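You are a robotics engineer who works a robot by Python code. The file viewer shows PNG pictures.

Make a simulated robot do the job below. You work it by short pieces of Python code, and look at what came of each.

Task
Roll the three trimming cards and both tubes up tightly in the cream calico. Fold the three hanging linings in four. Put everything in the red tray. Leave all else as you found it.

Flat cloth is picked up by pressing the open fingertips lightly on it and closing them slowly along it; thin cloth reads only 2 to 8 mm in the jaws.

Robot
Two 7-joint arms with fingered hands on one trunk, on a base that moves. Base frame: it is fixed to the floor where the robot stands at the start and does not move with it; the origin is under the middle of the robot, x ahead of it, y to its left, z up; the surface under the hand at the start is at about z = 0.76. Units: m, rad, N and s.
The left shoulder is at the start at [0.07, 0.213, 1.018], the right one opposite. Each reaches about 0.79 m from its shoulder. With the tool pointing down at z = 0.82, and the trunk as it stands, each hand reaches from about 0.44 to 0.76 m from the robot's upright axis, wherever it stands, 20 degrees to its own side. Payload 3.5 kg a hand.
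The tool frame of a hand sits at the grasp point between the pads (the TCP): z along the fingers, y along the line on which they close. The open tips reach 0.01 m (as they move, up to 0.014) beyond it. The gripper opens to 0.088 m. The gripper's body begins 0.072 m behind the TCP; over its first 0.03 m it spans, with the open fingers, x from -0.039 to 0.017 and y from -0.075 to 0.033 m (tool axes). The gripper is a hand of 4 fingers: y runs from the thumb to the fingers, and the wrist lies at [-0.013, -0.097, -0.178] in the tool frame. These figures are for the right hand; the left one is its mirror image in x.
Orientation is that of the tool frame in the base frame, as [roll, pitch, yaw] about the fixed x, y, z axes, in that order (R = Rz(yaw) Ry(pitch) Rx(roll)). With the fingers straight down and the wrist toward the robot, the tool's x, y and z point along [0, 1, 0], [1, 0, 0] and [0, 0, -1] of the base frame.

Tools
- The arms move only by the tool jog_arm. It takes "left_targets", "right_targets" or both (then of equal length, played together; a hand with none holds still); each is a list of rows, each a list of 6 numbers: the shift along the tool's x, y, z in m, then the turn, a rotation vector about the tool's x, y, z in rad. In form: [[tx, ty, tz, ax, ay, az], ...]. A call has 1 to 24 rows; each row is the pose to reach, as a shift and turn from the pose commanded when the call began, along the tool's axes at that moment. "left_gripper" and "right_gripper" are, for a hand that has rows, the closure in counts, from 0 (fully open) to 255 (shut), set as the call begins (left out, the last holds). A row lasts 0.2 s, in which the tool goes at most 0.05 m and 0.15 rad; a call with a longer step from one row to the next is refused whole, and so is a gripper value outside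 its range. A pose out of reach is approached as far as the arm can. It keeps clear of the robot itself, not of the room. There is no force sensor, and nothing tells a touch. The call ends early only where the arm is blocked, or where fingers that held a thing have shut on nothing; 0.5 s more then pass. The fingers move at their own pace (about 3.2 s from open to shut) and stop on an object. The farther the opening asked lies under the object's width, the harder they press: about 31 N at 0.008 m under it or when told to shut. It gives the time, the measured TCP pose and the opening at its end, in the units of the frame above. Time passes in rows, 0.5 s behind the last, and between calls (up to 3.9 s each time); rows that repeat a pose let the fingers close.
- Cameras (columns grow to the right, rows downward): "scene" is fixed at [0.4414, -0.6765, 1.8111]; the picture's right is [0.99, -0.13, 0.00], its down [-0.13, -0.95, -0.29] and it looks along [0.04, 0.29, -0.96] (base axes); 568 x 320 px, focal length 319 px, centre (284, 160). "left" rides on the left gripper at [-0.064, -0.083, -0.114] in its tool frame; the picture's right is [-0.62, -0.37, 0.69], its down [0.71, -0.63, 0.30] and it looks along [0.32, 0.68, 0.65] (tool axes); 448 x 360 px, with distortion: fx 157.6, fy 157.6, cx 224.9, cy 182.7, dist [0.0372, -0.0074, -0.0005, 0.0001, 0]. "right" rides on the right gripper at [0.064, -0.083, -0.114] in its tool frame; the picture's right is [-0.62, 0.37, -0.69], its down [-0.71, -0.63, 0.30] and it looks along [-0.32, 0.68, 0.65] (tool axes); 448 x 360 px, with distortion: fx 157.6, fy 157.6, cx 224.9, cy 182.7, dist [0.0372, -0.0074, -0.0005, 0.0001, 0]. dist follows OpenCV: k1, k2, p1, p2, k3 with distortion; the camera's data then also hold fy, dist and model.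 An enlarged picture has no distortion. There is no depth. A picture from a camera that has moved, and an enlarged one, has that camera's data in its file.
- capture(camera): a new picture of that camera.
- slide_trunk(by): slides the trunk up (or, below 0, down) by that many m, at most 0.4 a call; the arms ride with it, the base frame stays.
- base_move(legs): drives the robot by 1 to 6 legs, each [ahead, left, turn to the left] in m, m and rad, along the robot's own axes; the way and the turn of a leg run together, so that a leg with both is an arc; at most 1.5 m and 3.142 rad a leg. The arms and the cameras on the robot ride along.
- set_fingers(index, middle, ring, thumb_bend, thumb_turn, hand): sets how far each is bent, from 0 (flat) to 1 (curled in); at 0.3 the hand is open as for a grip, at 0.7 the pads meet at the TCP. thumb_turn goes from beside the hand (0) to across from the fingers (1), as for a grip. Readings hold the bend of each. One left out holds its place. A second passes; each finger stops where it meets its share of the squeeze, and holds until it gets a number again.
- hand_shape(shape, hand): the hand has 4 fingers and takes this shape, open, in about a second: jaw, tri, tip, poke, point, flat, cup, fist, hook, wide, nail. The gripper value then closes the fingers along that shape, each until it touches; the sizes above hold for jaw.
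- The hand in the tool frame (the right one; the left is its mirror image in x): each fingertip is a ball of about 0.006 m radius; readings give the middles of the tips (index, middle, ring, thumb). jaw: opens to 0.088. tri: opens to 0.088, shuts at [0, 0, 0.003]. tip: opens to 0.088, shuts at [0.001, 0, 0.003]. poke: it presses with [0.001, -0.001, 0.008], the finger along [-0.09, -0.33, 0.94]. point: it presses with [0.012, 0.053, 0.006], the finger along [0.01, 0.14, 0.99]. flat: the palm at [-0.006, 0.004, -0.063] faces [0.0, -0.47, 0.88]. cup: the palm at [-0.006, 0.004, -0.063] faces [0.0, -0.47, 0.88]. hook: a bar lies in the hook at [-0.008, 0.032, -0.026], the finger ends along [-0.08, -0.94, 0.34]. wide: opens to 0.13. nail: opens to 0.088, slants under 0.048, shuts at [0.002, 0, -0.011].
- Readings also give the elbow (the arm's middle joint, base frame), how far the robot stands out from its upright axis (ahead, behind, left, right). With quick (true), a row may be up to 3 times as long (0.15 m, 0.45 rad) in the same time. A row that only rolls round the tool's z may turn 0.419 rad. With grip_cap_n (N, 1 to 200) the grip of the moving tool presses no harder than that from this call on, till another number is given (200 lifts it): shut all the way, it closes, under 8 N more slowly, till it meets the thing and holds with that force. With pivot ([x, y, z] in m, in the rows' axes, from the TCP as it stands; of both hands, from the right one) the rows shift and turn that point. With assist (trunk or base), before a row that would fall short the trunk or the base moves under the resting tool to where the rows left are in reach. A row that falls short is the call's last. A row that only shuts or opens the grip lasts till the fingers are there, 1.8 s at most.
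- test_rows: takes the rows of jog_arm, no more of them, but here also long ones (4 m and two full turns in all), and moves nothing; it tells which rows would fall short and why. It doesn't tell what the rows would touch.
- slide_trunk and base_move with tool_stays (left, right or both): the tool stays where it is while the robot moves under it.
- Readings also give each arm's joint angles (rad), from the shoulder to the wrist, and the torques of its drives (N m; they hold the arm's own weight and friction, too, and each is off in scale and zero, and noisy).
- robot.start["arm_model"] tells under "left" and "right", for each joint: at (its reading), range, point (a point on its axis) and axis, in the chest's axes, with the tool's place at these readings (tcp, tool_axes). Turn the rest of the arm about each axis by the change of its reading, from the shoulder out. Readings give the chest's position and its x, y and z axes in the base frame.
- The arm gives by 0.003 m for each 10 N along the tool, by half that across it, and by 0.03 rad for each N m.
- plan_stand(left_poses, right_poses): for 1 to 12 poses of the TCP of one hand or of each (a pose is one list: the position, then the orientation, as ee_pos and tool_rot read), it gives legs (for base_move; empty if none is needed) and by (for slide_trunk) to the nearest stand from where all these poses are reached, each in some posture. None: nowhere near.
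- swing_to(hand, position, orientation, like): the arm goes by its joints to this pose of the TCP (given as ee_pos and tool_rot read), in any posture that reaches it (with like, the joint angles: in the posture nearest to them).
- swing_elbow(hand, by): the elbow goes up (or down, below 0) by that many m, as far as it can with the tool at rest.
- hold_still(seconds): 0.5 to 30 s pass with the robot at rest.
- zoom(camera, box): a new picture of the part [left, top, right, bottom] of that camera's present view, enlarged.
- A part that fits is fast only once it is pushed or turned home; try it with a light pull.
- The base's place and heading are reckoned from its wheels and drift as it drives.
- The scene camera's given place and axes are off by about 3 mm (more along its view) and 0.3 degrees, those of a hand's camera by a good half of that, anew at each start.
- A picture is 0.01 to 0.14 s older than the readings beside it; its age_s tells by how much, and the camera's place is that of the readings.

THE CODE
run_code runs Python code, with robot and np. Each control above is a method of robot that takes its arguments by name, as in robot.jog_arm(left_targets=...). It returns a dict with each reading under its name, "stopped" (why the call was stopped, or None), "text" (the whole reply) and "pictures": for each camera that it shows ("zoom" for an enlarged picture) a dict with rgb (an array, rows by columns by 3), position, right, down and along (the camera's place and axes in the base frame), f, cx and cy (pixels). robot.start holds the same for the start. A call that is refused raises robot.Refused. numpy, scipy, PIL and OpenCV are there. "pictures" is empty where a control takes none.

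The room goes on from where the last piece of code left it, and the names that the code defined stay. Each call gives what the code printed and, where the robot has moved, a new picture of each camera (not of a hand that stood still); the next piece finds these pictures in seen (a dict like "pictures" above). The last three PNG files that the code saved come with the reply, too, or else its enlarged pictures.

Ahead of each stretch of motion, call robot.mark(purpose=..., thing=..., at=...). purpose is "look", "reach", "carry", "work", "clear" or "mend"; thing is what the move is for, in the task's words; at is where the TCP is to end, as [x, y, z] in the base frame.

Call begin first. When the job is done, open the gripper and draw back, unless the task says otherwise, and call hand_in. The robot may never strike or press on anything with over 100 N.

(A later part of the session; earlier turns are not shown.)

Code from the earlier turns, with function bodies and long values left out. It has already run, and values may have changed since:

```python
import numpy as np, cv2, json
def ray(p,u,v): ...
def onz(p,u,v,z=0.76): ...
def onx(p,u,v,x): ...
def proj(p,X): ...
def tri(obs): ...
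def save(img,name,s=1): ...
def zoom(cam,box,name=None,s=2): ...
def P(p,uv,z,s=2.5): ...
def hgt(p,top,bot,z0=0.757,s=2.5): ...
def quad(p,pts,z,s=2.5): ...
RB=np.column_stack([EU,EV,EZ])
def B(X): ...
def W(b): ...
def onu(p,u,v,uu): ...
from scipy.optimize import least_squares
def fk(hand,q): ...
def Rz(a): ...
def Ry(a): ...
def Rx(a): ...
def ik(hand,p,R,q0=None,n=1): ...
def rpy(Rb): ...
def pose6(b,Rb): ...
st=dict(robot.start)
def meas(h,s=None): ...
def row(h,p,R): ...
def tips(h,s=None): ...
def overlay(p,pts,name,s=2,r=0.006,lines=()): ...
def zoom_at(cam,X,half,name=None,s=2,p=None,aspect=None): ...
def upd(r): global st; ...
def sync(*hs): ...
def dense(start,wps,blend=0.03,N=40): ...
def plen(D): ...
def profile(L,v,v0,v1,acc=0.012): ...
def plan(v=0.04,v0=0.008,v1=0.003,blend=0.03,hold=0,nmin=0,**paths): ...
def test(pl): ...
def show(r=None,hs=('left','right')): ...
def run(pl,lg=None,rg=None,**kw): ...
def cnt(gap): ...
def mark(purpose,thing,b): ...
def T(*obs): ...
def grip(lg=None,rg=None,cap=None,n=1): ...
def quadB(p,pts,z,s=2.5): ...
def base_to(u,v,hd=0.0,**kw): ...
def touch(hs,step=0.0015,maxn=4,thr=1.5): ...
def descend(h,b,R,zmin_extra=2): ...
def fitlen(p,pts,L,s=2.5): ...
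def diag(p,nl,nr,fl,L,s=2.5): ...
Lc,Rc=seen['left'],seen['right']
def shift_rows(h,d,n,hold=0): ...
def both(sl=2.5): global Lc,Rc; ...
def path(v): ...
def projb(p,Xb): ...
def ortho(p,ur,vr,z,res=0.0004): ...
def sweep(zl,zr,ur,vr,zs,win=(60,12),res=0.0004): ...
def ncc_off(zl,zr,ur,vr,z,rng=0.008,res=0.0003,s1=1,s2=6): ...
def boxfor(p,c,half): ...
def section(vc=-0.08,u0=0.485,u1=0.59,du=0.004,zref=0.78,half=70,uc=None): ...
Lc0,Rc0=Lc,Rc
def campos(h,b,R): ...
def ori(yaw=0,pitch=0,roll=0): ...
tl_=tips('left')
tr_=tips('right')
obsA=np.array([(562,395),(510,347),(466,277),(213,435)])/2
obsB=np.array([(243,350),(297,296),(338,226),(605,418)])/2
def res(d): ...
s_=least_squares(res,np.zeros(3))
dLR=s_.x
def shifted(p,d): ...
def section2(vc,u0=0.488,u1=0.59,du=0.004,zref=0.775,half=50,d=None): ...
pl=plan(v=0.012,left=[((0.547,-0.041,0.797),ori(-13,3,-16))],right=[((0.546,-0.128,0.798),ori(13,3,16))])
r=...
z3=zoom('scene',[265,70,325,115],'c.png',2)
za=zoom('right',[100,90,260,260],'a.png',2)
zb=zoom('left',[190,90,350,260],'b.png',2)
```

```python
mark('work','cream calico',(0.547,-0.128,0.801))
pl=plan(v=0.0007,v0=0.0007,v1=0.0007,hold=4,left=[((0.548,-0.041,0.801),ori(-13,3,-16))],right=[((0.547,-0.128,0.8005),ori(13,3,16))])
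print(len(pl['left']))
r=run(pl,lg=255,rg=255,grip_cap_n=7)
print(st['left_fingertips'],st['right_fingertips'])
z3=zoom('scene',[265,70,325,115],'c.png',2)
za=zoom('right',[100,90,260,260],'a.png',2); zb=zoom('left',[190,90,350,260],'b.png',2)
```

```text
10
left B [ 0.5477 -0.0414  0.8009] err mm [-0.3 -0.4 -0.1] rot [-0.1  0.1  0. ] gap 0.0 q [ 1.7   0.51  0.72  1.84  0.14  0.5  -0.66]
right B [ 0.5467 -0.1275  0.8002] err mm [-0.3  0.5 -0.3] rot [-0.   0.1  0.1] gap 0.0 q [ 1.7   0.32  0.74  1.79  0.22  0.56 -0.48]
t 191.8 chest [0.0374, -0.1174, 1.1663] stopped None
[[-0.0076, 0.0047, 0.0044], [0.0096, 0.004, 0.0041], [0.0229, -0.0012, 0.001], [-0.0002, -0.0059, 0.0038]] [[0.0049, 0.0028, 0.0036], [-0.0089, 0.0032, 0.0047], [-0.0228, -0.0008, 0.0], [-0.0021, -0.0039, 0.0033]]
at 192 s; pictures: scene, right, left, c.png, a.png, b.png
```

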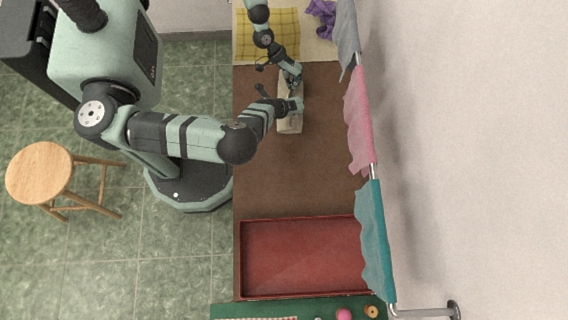

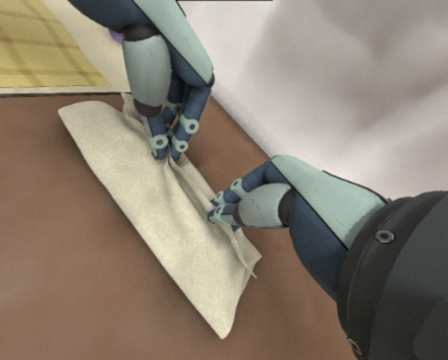

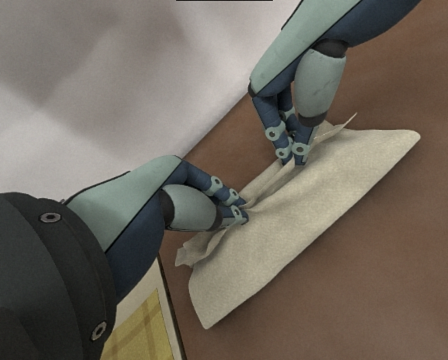

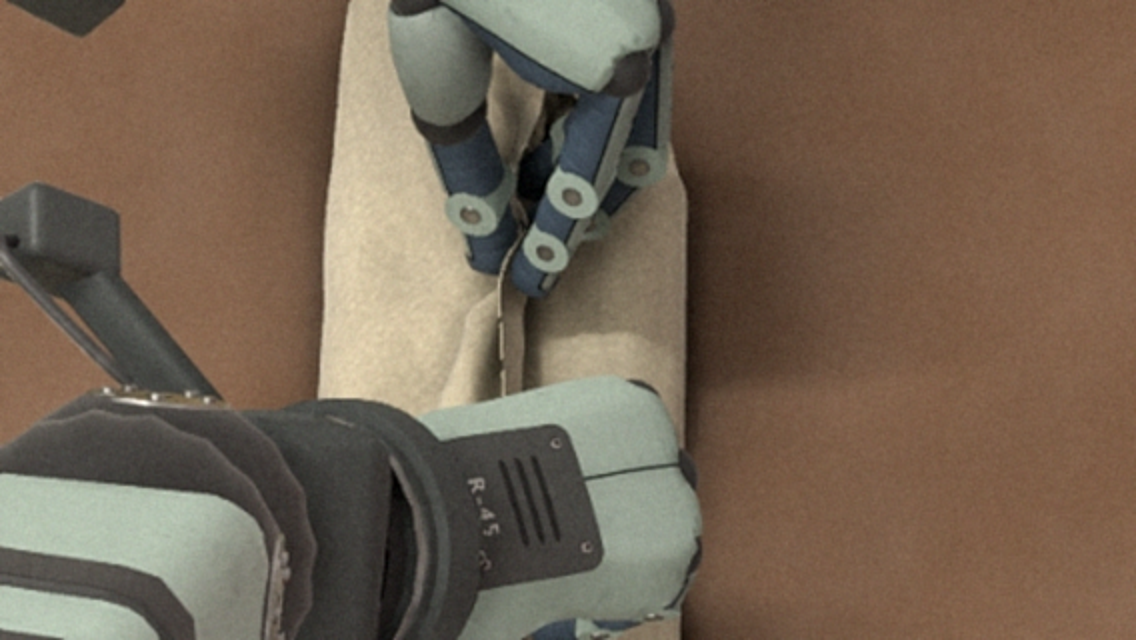

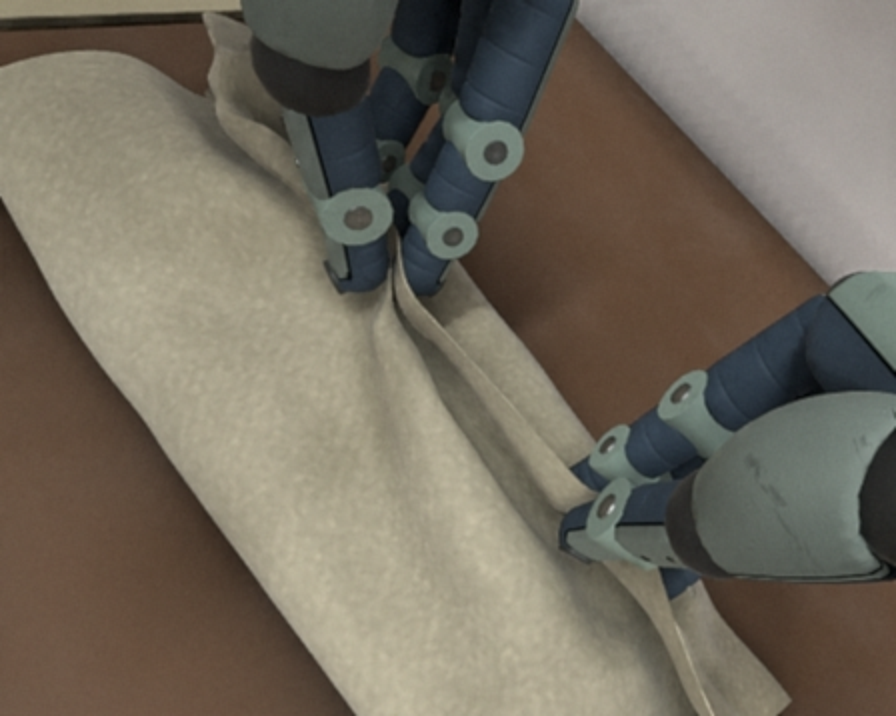

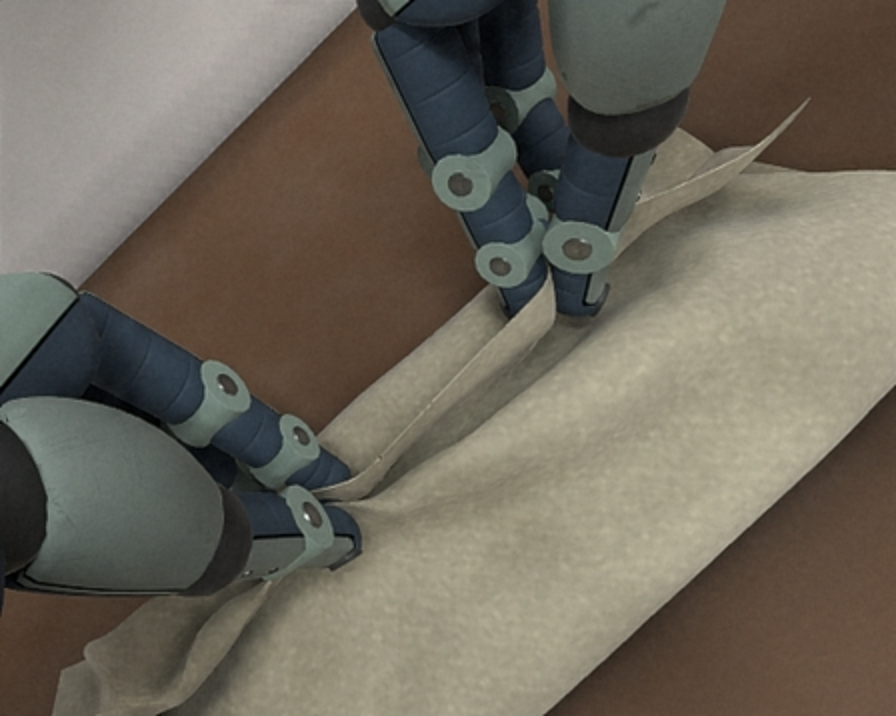

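```python
mark('work','cream calico',(0.55,-0.128,0.85))
pl=plan(v=0.008,v0=0.004,v1=0.004,left=[((0.55,-0.041,0.845),ori(-13,0,-16))],right=[((0.55,-0.128,0.85),ori(13,0,16))])
r=run(pl)
print(st['left_fingertips'],st['right_fingertips'])
z3=zoom('scene',[255,65,335,140],'c.png',2); both()
```

```text
left B [ 0.5497 -0.0408  0.8451] err mm [-0.3  0.2  0.1] rot [0.1 0.1 0. ] gap 0.0 q [ 1.83  0.53  0.78  1.89  0.32  0.41 -0.54]
right B [ 0.5499 -0.1272  0.8504] err mm [-0.1  0.8  0.4] rot [-0.3  0.   0.3] gap 0.0 q [ 1.84  0.34  0.82  1.84  0.4   0.44 -0.36]
t 193.8 chest [0.0373, -0.1173, 1.1664] stopped None
[[-0.0076, 0.0047, 0.0044], [0.0096, 0.004, 0.0041], [0.0229, -0.0012, 0.001], [-0.0002, -0.0059, 0.0038]] [[0.0049, 0.0028, 0.0036], [-0.0089, 0.0032, 0.0047], [-0.0228, -0.0008, 0.0], [-0.0021, -0.0039, 0.0033]]
at 194 s; pictures: scene, right, left, c.png, a.png, b.png
```

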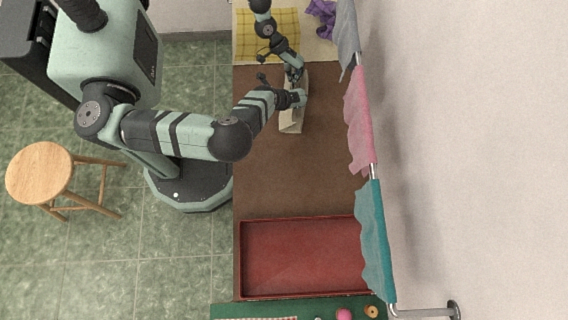

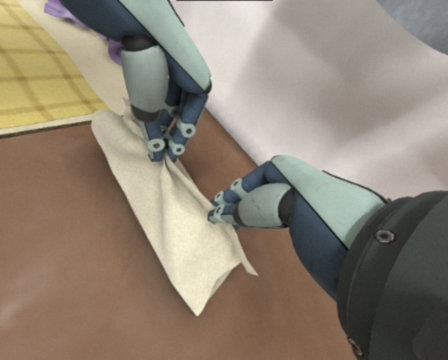

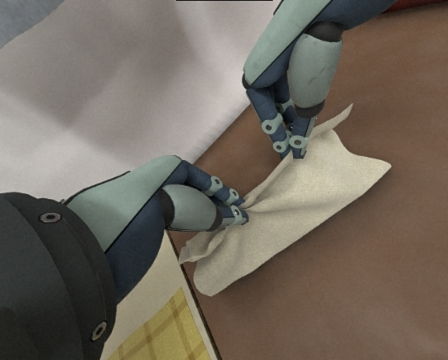

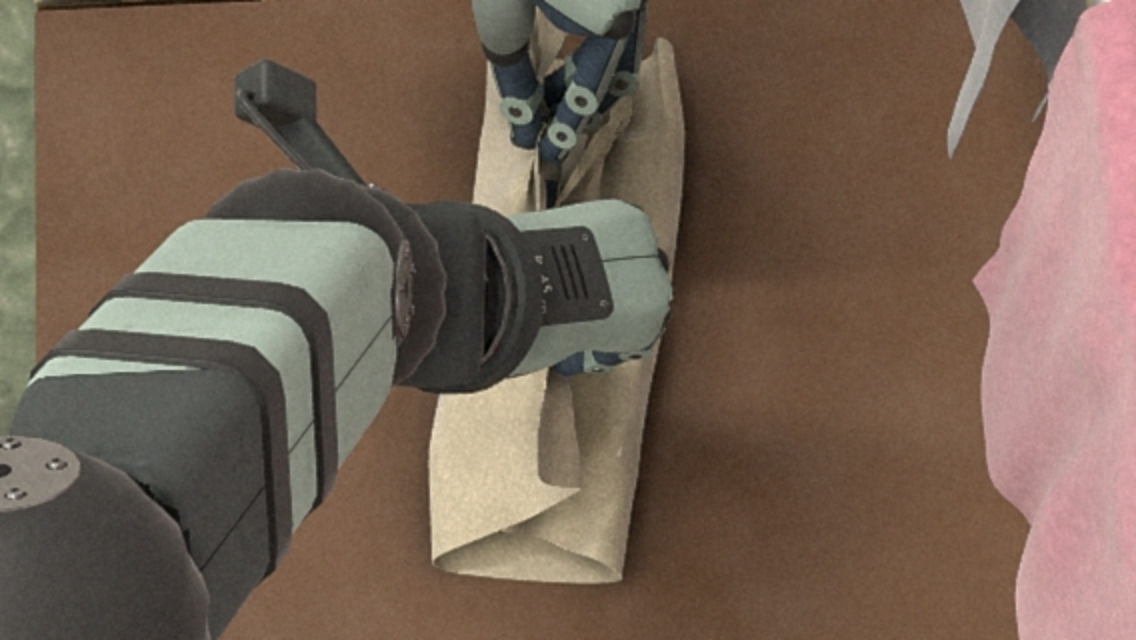

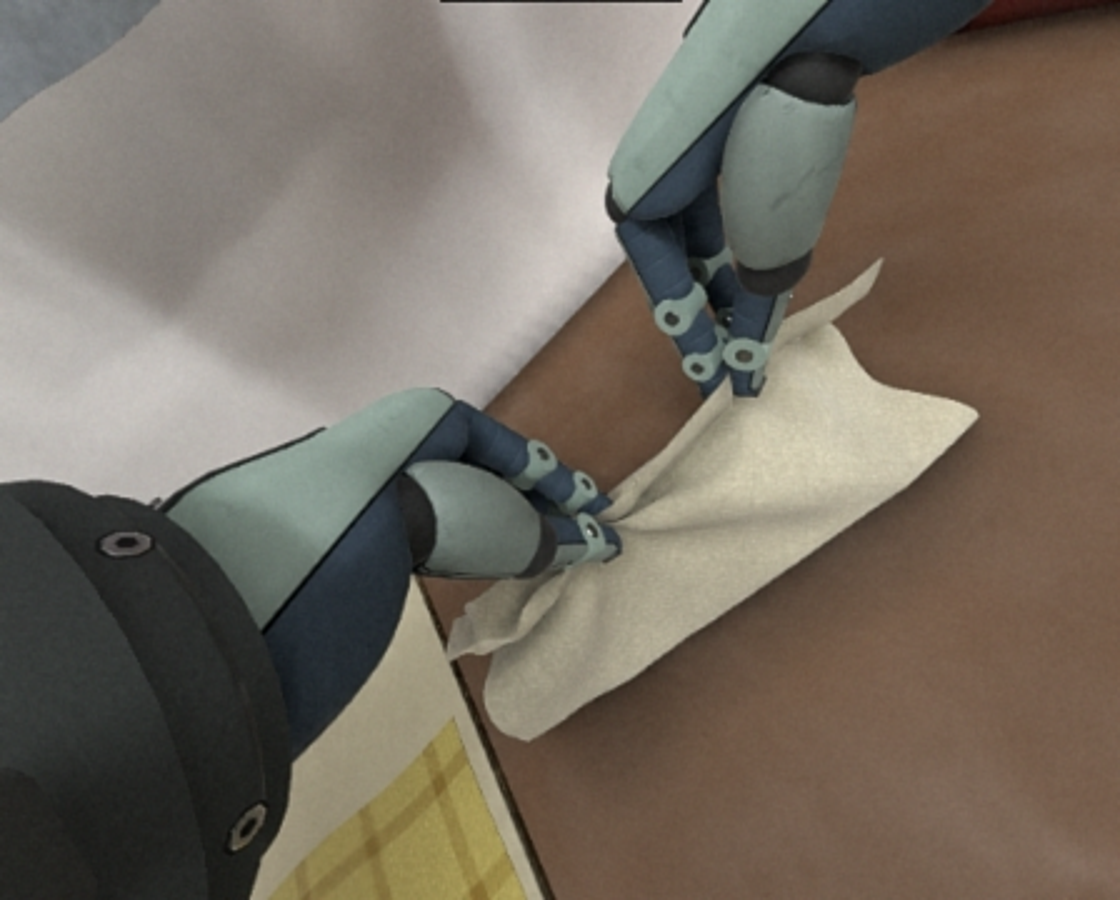

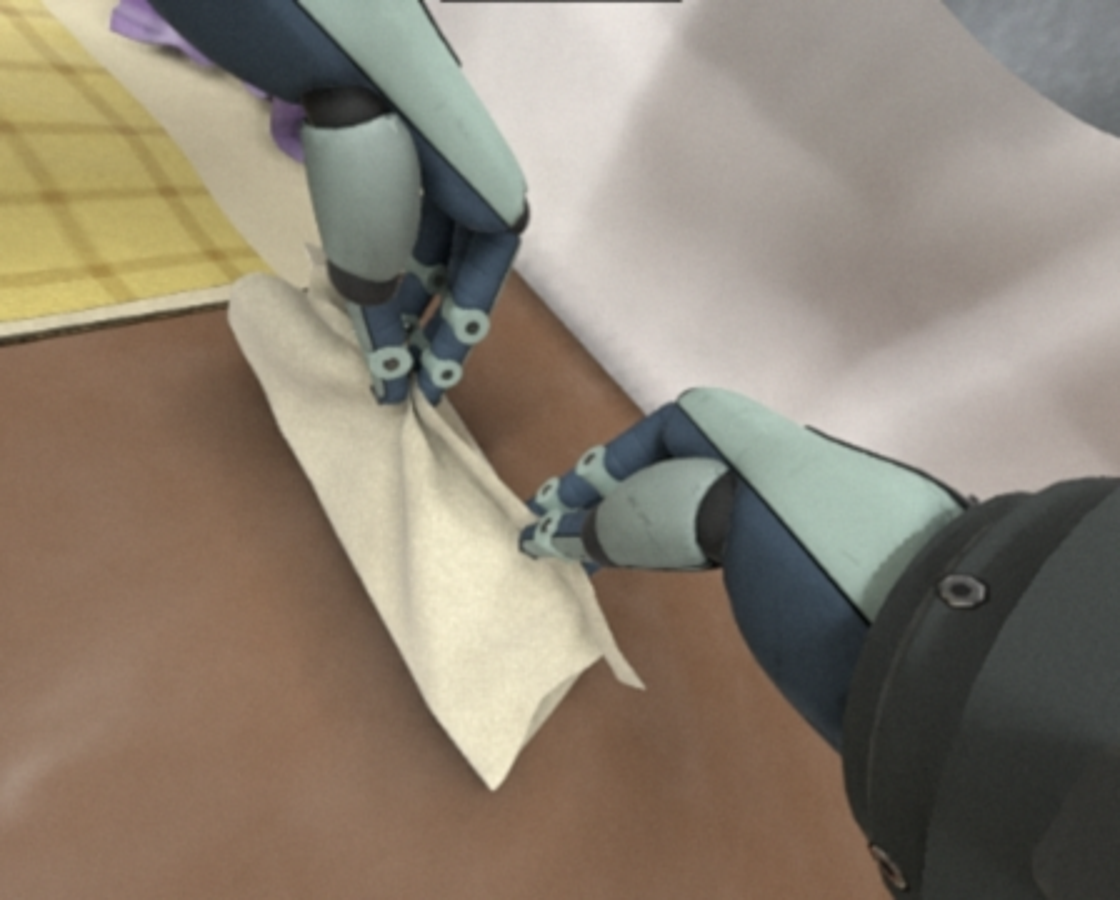

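```python
z4=zoom('scene',[275,65,325,100],'c.png',2)
za=zoom('right',[80,90,250,230],'a.png',2); zb=zoom('left',[160,160,330,305],'b.png',2)
```

```text
at 194 s; pictures: c.png, a.png, b.png
```

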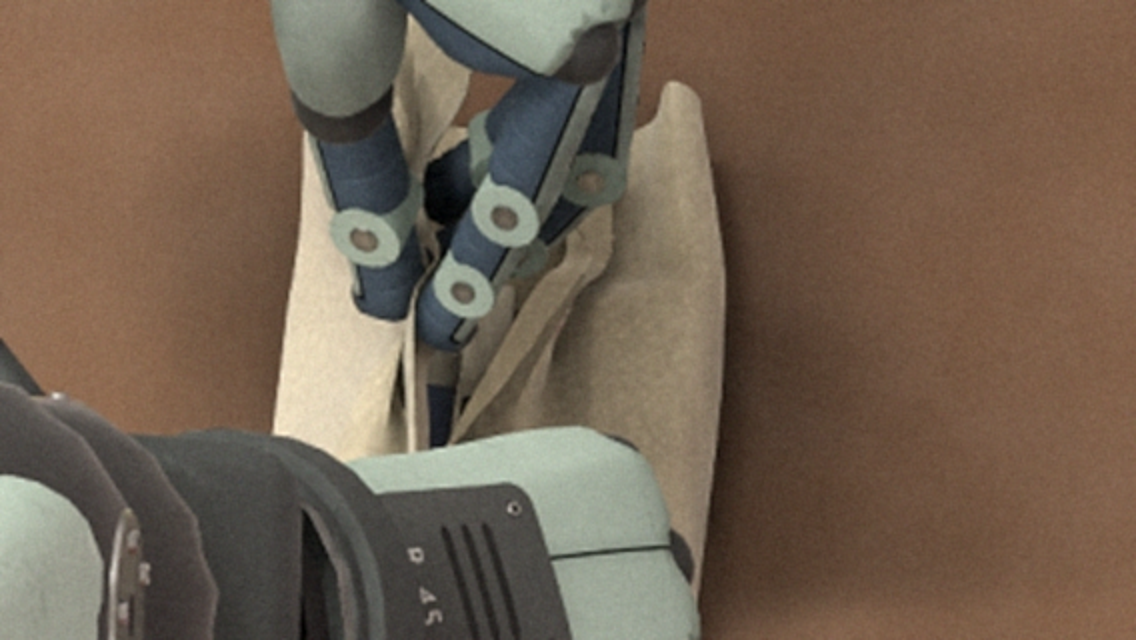

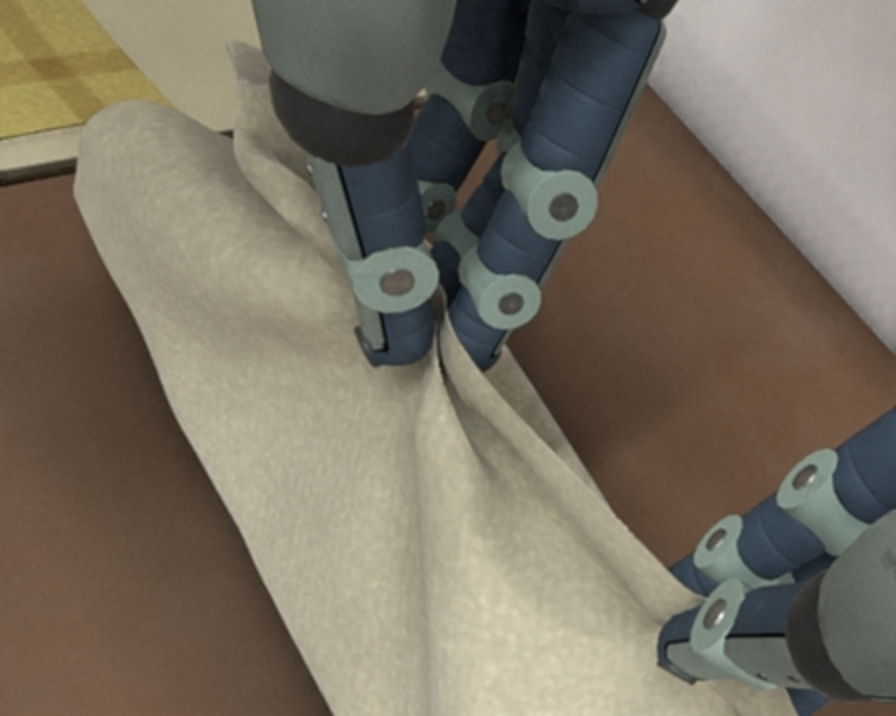

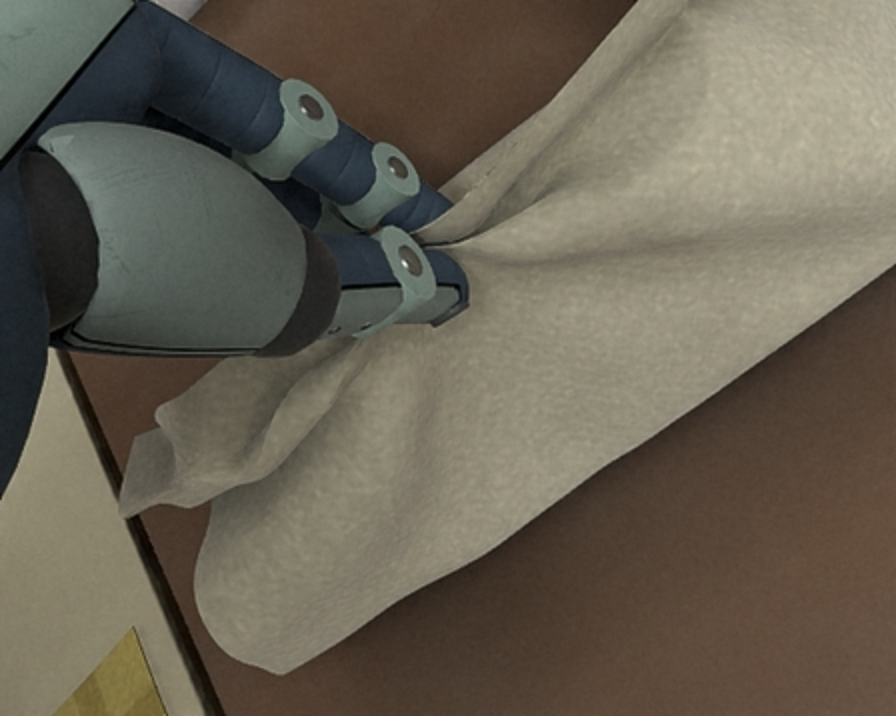

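```python
mark('work','cream calico',(0.553,-0.13,0.882))
pl=plan(v=0.008,v0=0.004,v1=0.004,left=[((0.55,-0.039,0.847),ori(-13,0,-16))],right=[((0.553,-0.128,0.882),ori(13,0,16))])
r=test(pl); print(r['text'][:60])
r=run(pl)
z3=zoom('scene',[255,65,335,140],'c.png',2); both()
```

```text
5 rows: every row is in reach
every row is in reach
left fingertips at the last pose, as n
left B [ 0.5509 -0.0417  0.8492] err mm [ 0.9 -2.7  2.2] rot [-0.2 -0.  -0.1] gap 0.0 q [ 1.84  0.53  0.78  1.9   0.32  0.4  -0.54]
right B [ 0.552  -0.126   0.8812] err mm [-1.   2.  -0.8] rot [-0.1  0.2  0.4] gap 0.0 q [ 1.92  0.35  0.85  1.88  0.45  0.39 -0.32]
t 195.3 chest [0.0373, -0.1174, 1.1664] stopped None
at 196 s; pictures: scene, right, left, c.png, a.png, b.png
```

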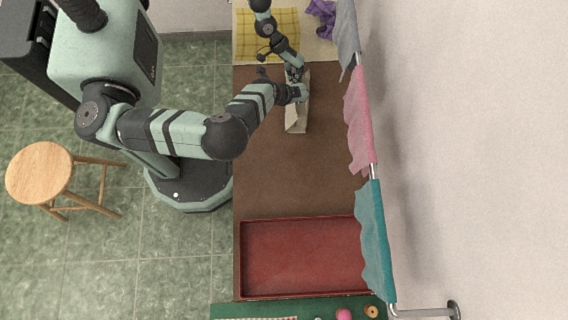

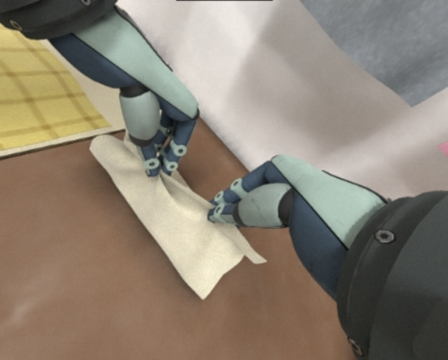

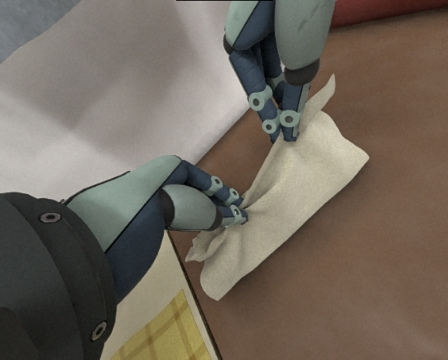

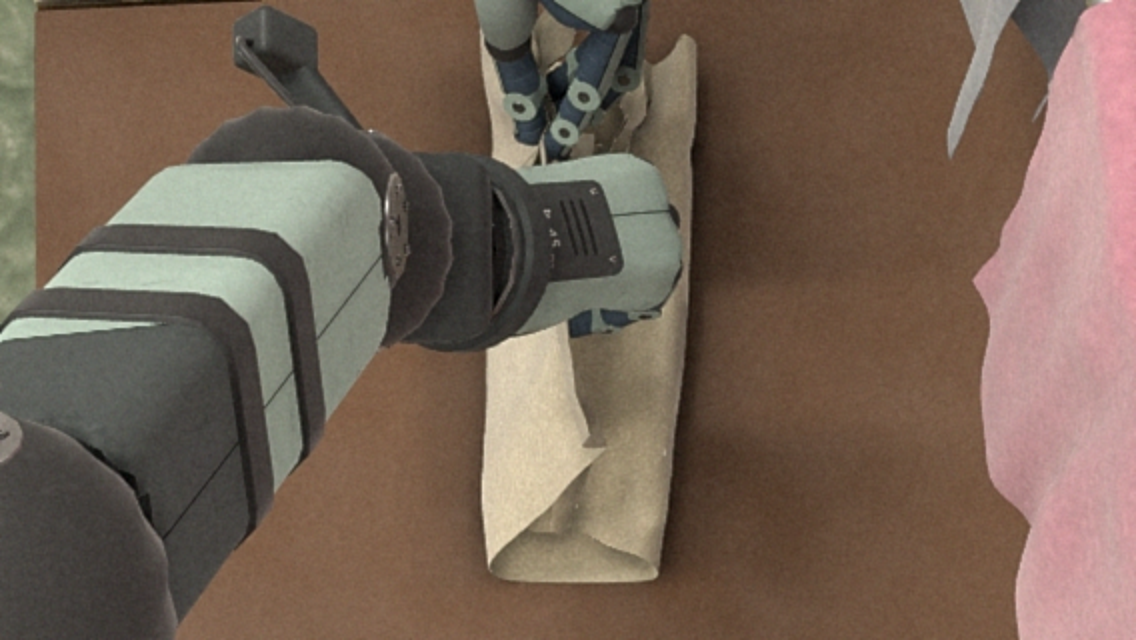

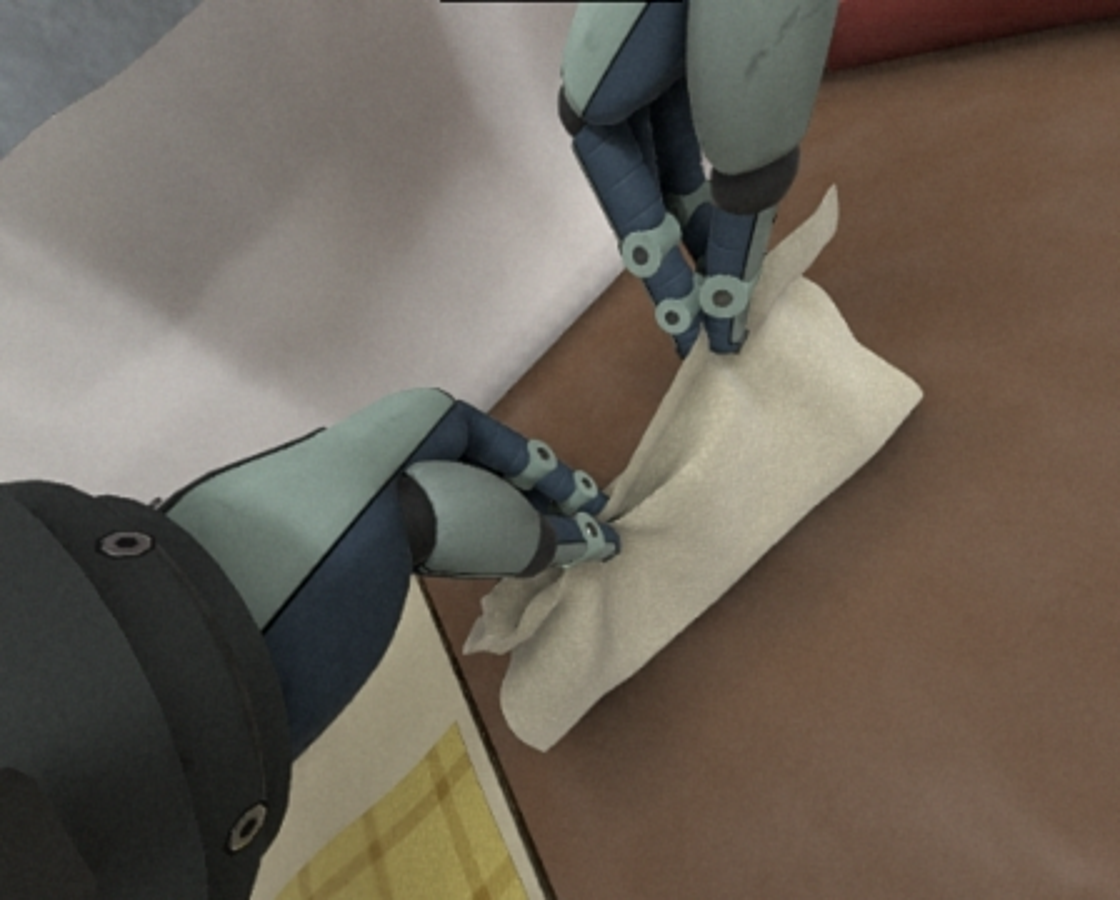

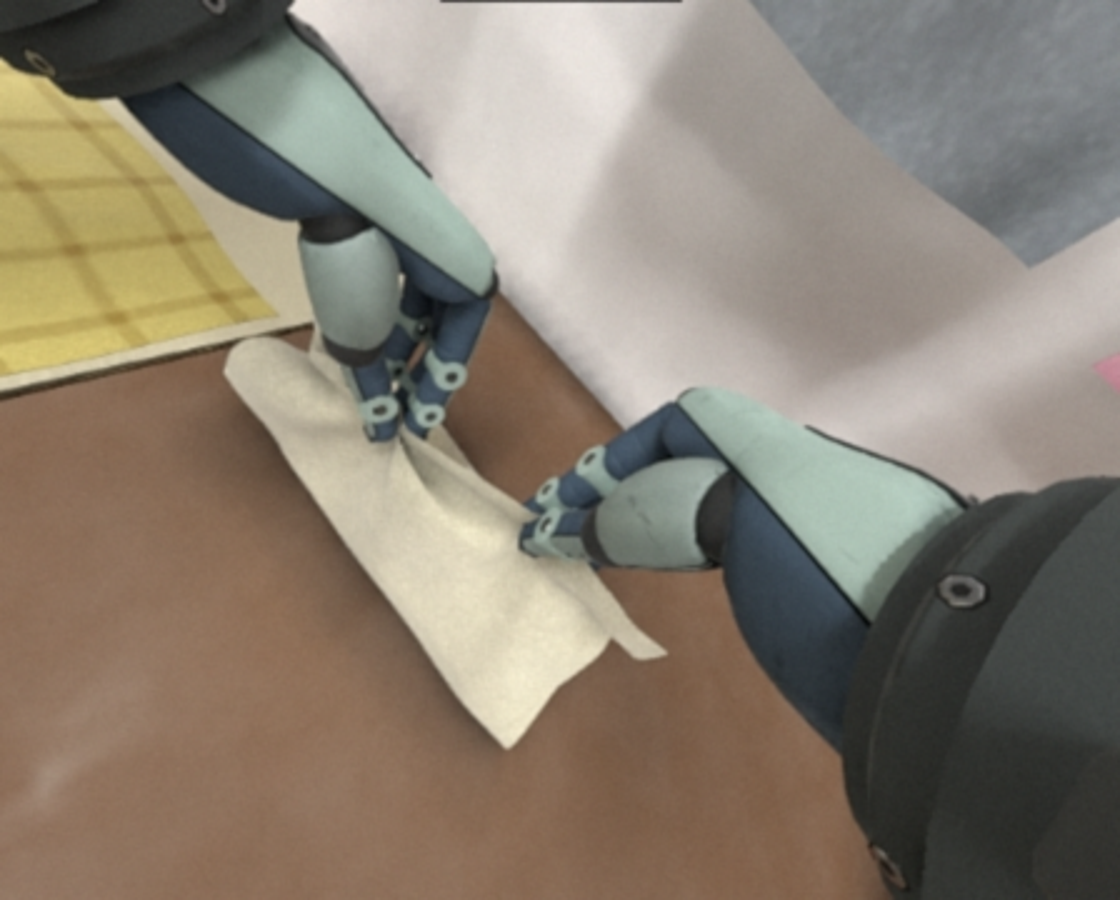

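```python
def sides(z3,pts,z=0.777):
    return [(B(P(z3,px,z,s=2))+[-0.0035,0.009,0]).round(3)[:2].tolist() for px in pts]
print(sides(z3,[(482,480),(672,470),(490,150),(693,150),(490,570),(660,572)]))
mark('work','cream calico',(0.553,-0.125,0.902))
pl=plan(v=0.006,v0=0.004,v1=0.004,left=[((0.551,-0.042,0.871),ori(-13,0,-16))],right=[((0.553,-0.124,0.902),ori(13,0,16))])
r=run(pl)
z3=zoom('scene',[255,65,335,140],'c.png',2); both()
```

```text
[[0.519, -0.167], [0.598, -0.166], [0.53, -0.013], [0.617, -0.017], [0.52, -0.207], [0.59, -0.211]]
left B [ 0.5512 -0.0418  0.8715] err mm [0.2 0.2 0.5] rot [0.  0.1 0. ] gap 0.0 q [ 1.91  0.54  0.8   1.93  0.38  0.38 -0.49]
right B [ 0.5523 -0.1236  0.9019] err mm [-0.7  0.4 -0.1] rot [-0.1  0.1  0.3] gap 0.0 q [ 1.97  0.35  0.87  1.9   0.49  0.36 -0.28]
t 197.1 chest [0.0374, -0.1174, 1.1664] stopped None
at 197 s; pictures: scene, right, left, c.png, a.png, b.png
```

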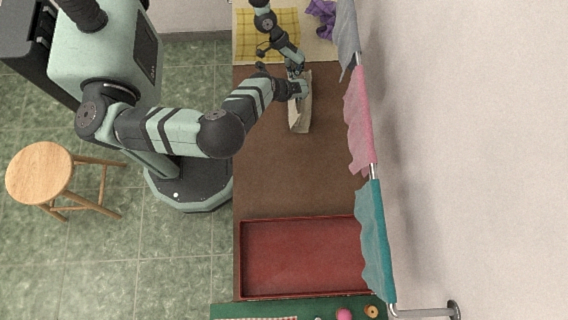

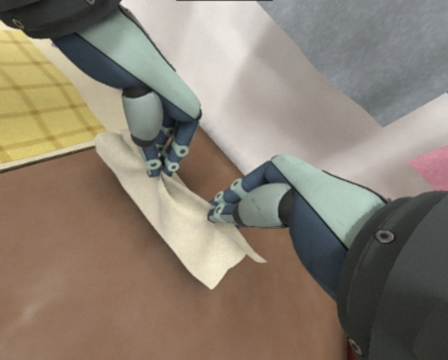

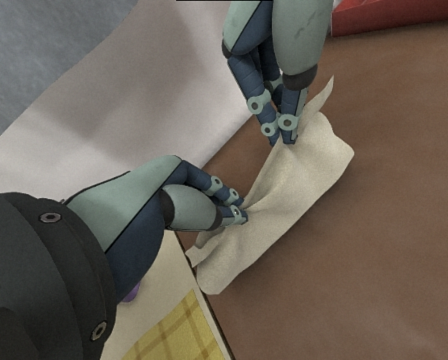

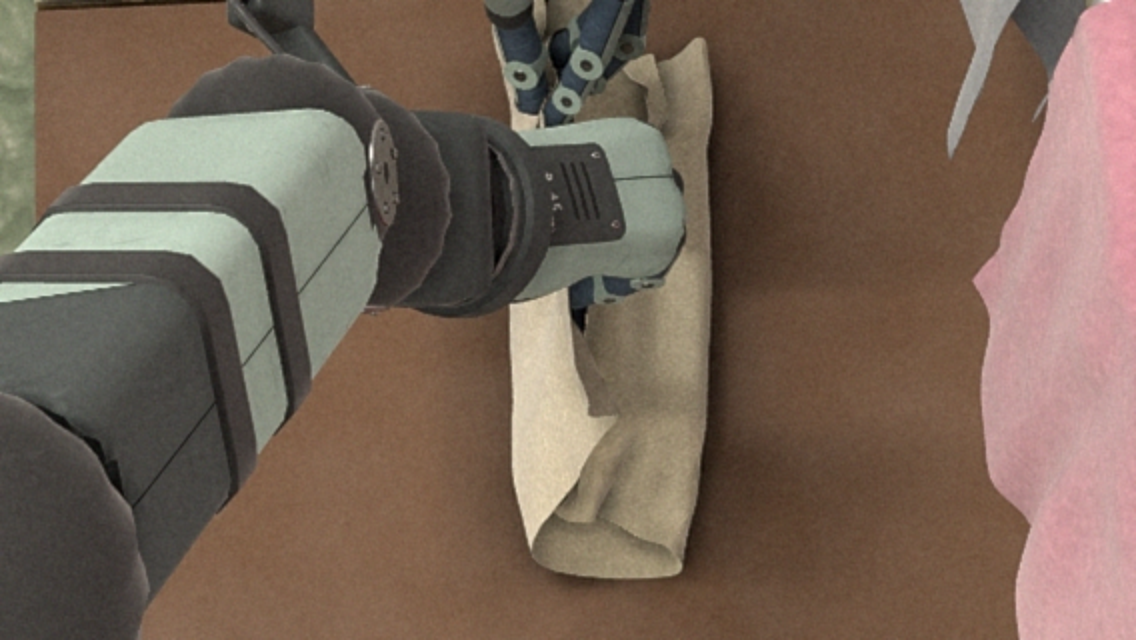

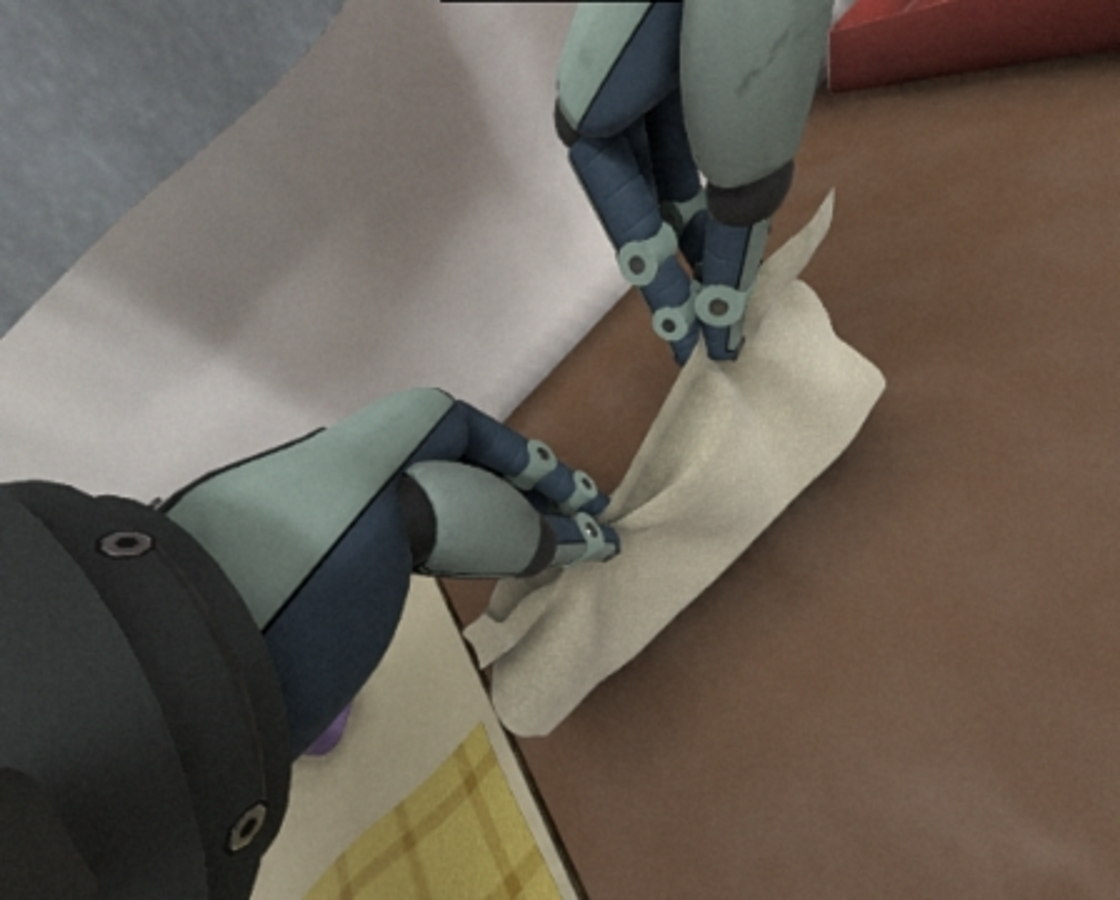

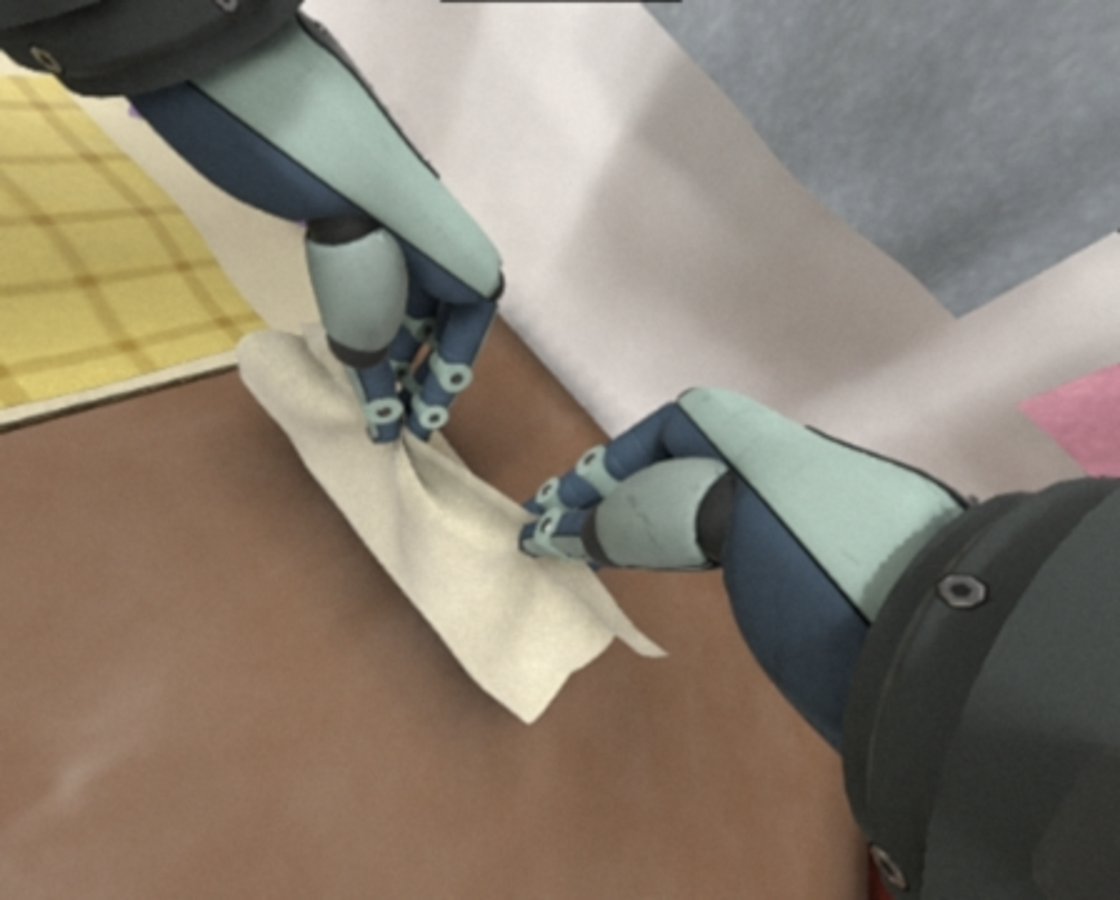

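```python
print(sides(z3,[(512,400),(707,400),(712,120),(535,560),(682,570),(590,330),(610,420),(655,70)]))
z4=zoom('scene',[275,95,325,137],'c.png',2)
z5=zoom('scene',[275,55,325,97],'a.png',2)
```

```text
[[0.533, -0.131], [0.614, -0.135], [0.626, -0.003], [0.539, -0.203], [0.599, -0.211], [0.568, -0.101], [0.573, -0.142], [0.603, 0.023]]
at 197 s; pictures: c.png, a.png
```

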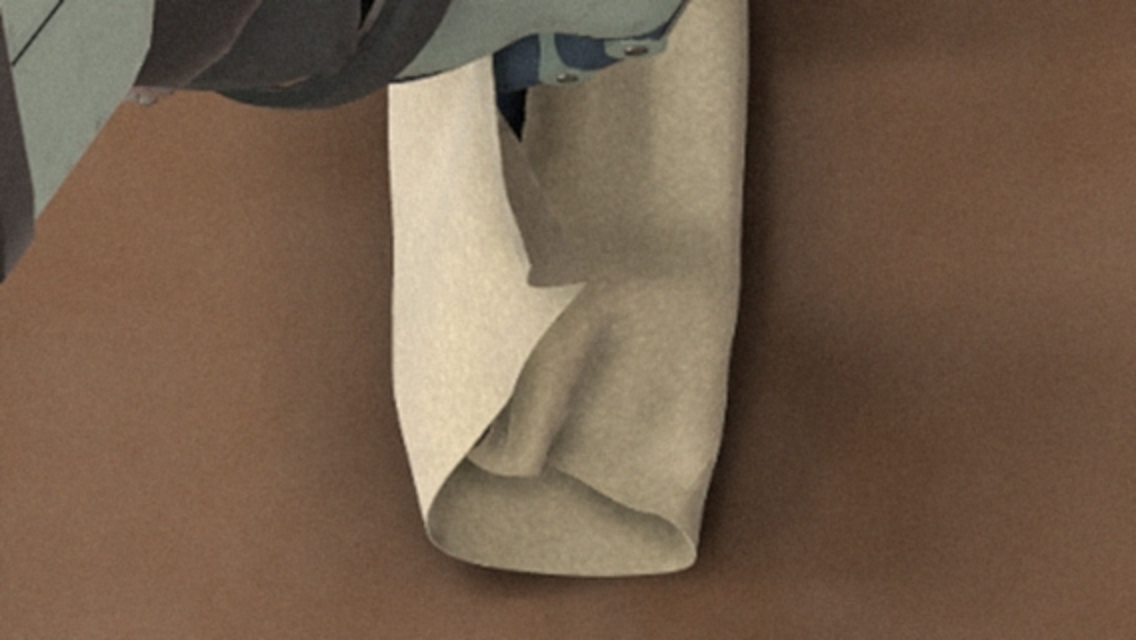

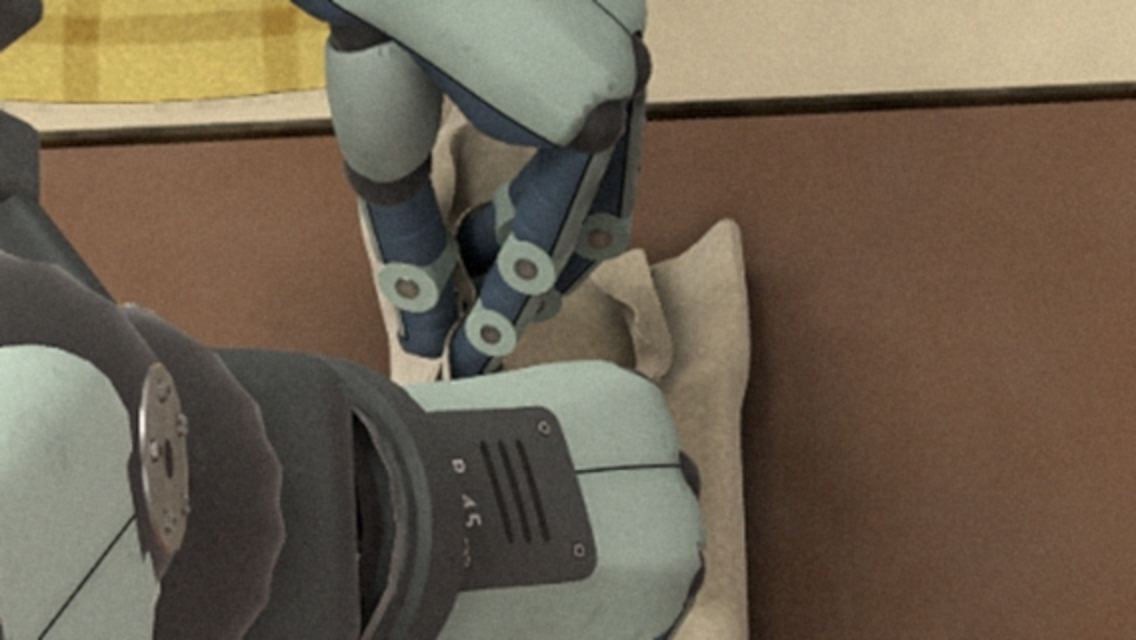

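```python
mark('reach','cream calico',(0.556,-0.066,0.912))
pl=plan(v=0.006,v0=0.001,v1=0.004,left=[((0.551,-0.042,0.875),ori(-14,0,-17),0.003),((0.554,-0.05,0.90),ori(-18,0,-20),0.01),((0.556,-0.066,0.912),ori(-21,0,-23))],right=[((0.553,-0.124,0.895),ori(15,0,18))])
r=test(pl); print(r['text'][:300])
if 'every row' in r['text']: r=run(pl,lg=cnt(0.04))
z3=zoom('scene',[255,55,335,135],'c.png',2); both()
```

```text
10 rows: every row is in reach
every row is in reach
left fingertips at the last pose, as now bent (base frame): [[0.549, -0.123, 0.912], [0.555, -0.108, 0.905], [0.557, -0.094, 0.903], [0.542, -0.112, 0.909]]
right fingertips at the last pose, as now bent (base frame): [[0.542, -0.164, 0.893], [0.545, -0.177, 0.889], [0.543, -0.
left B [ 0.5557 -0.066   0.9125] err mm [-0.3  0.   0.5] rot [-0.1  0.1  0. ] gap 0.0403 q [ 1.95  0.57  0.83  1.88  0.3   0.14 -0.57]
right B [ 0.5529 -0.1239  0.8953] err mm [-0.1  0.1  0.3] rot [-0.2 -0.4 -0.2] gap 0.0 q [ 1.94  0.38  0.86  1.89  0.42  0.35 -0.34]
t 199.7 chest [0.0374, -0.1174, 1.1664] stopped None
at 200 s; pictures: scene, right, left, c.png, a.png, b.png
```

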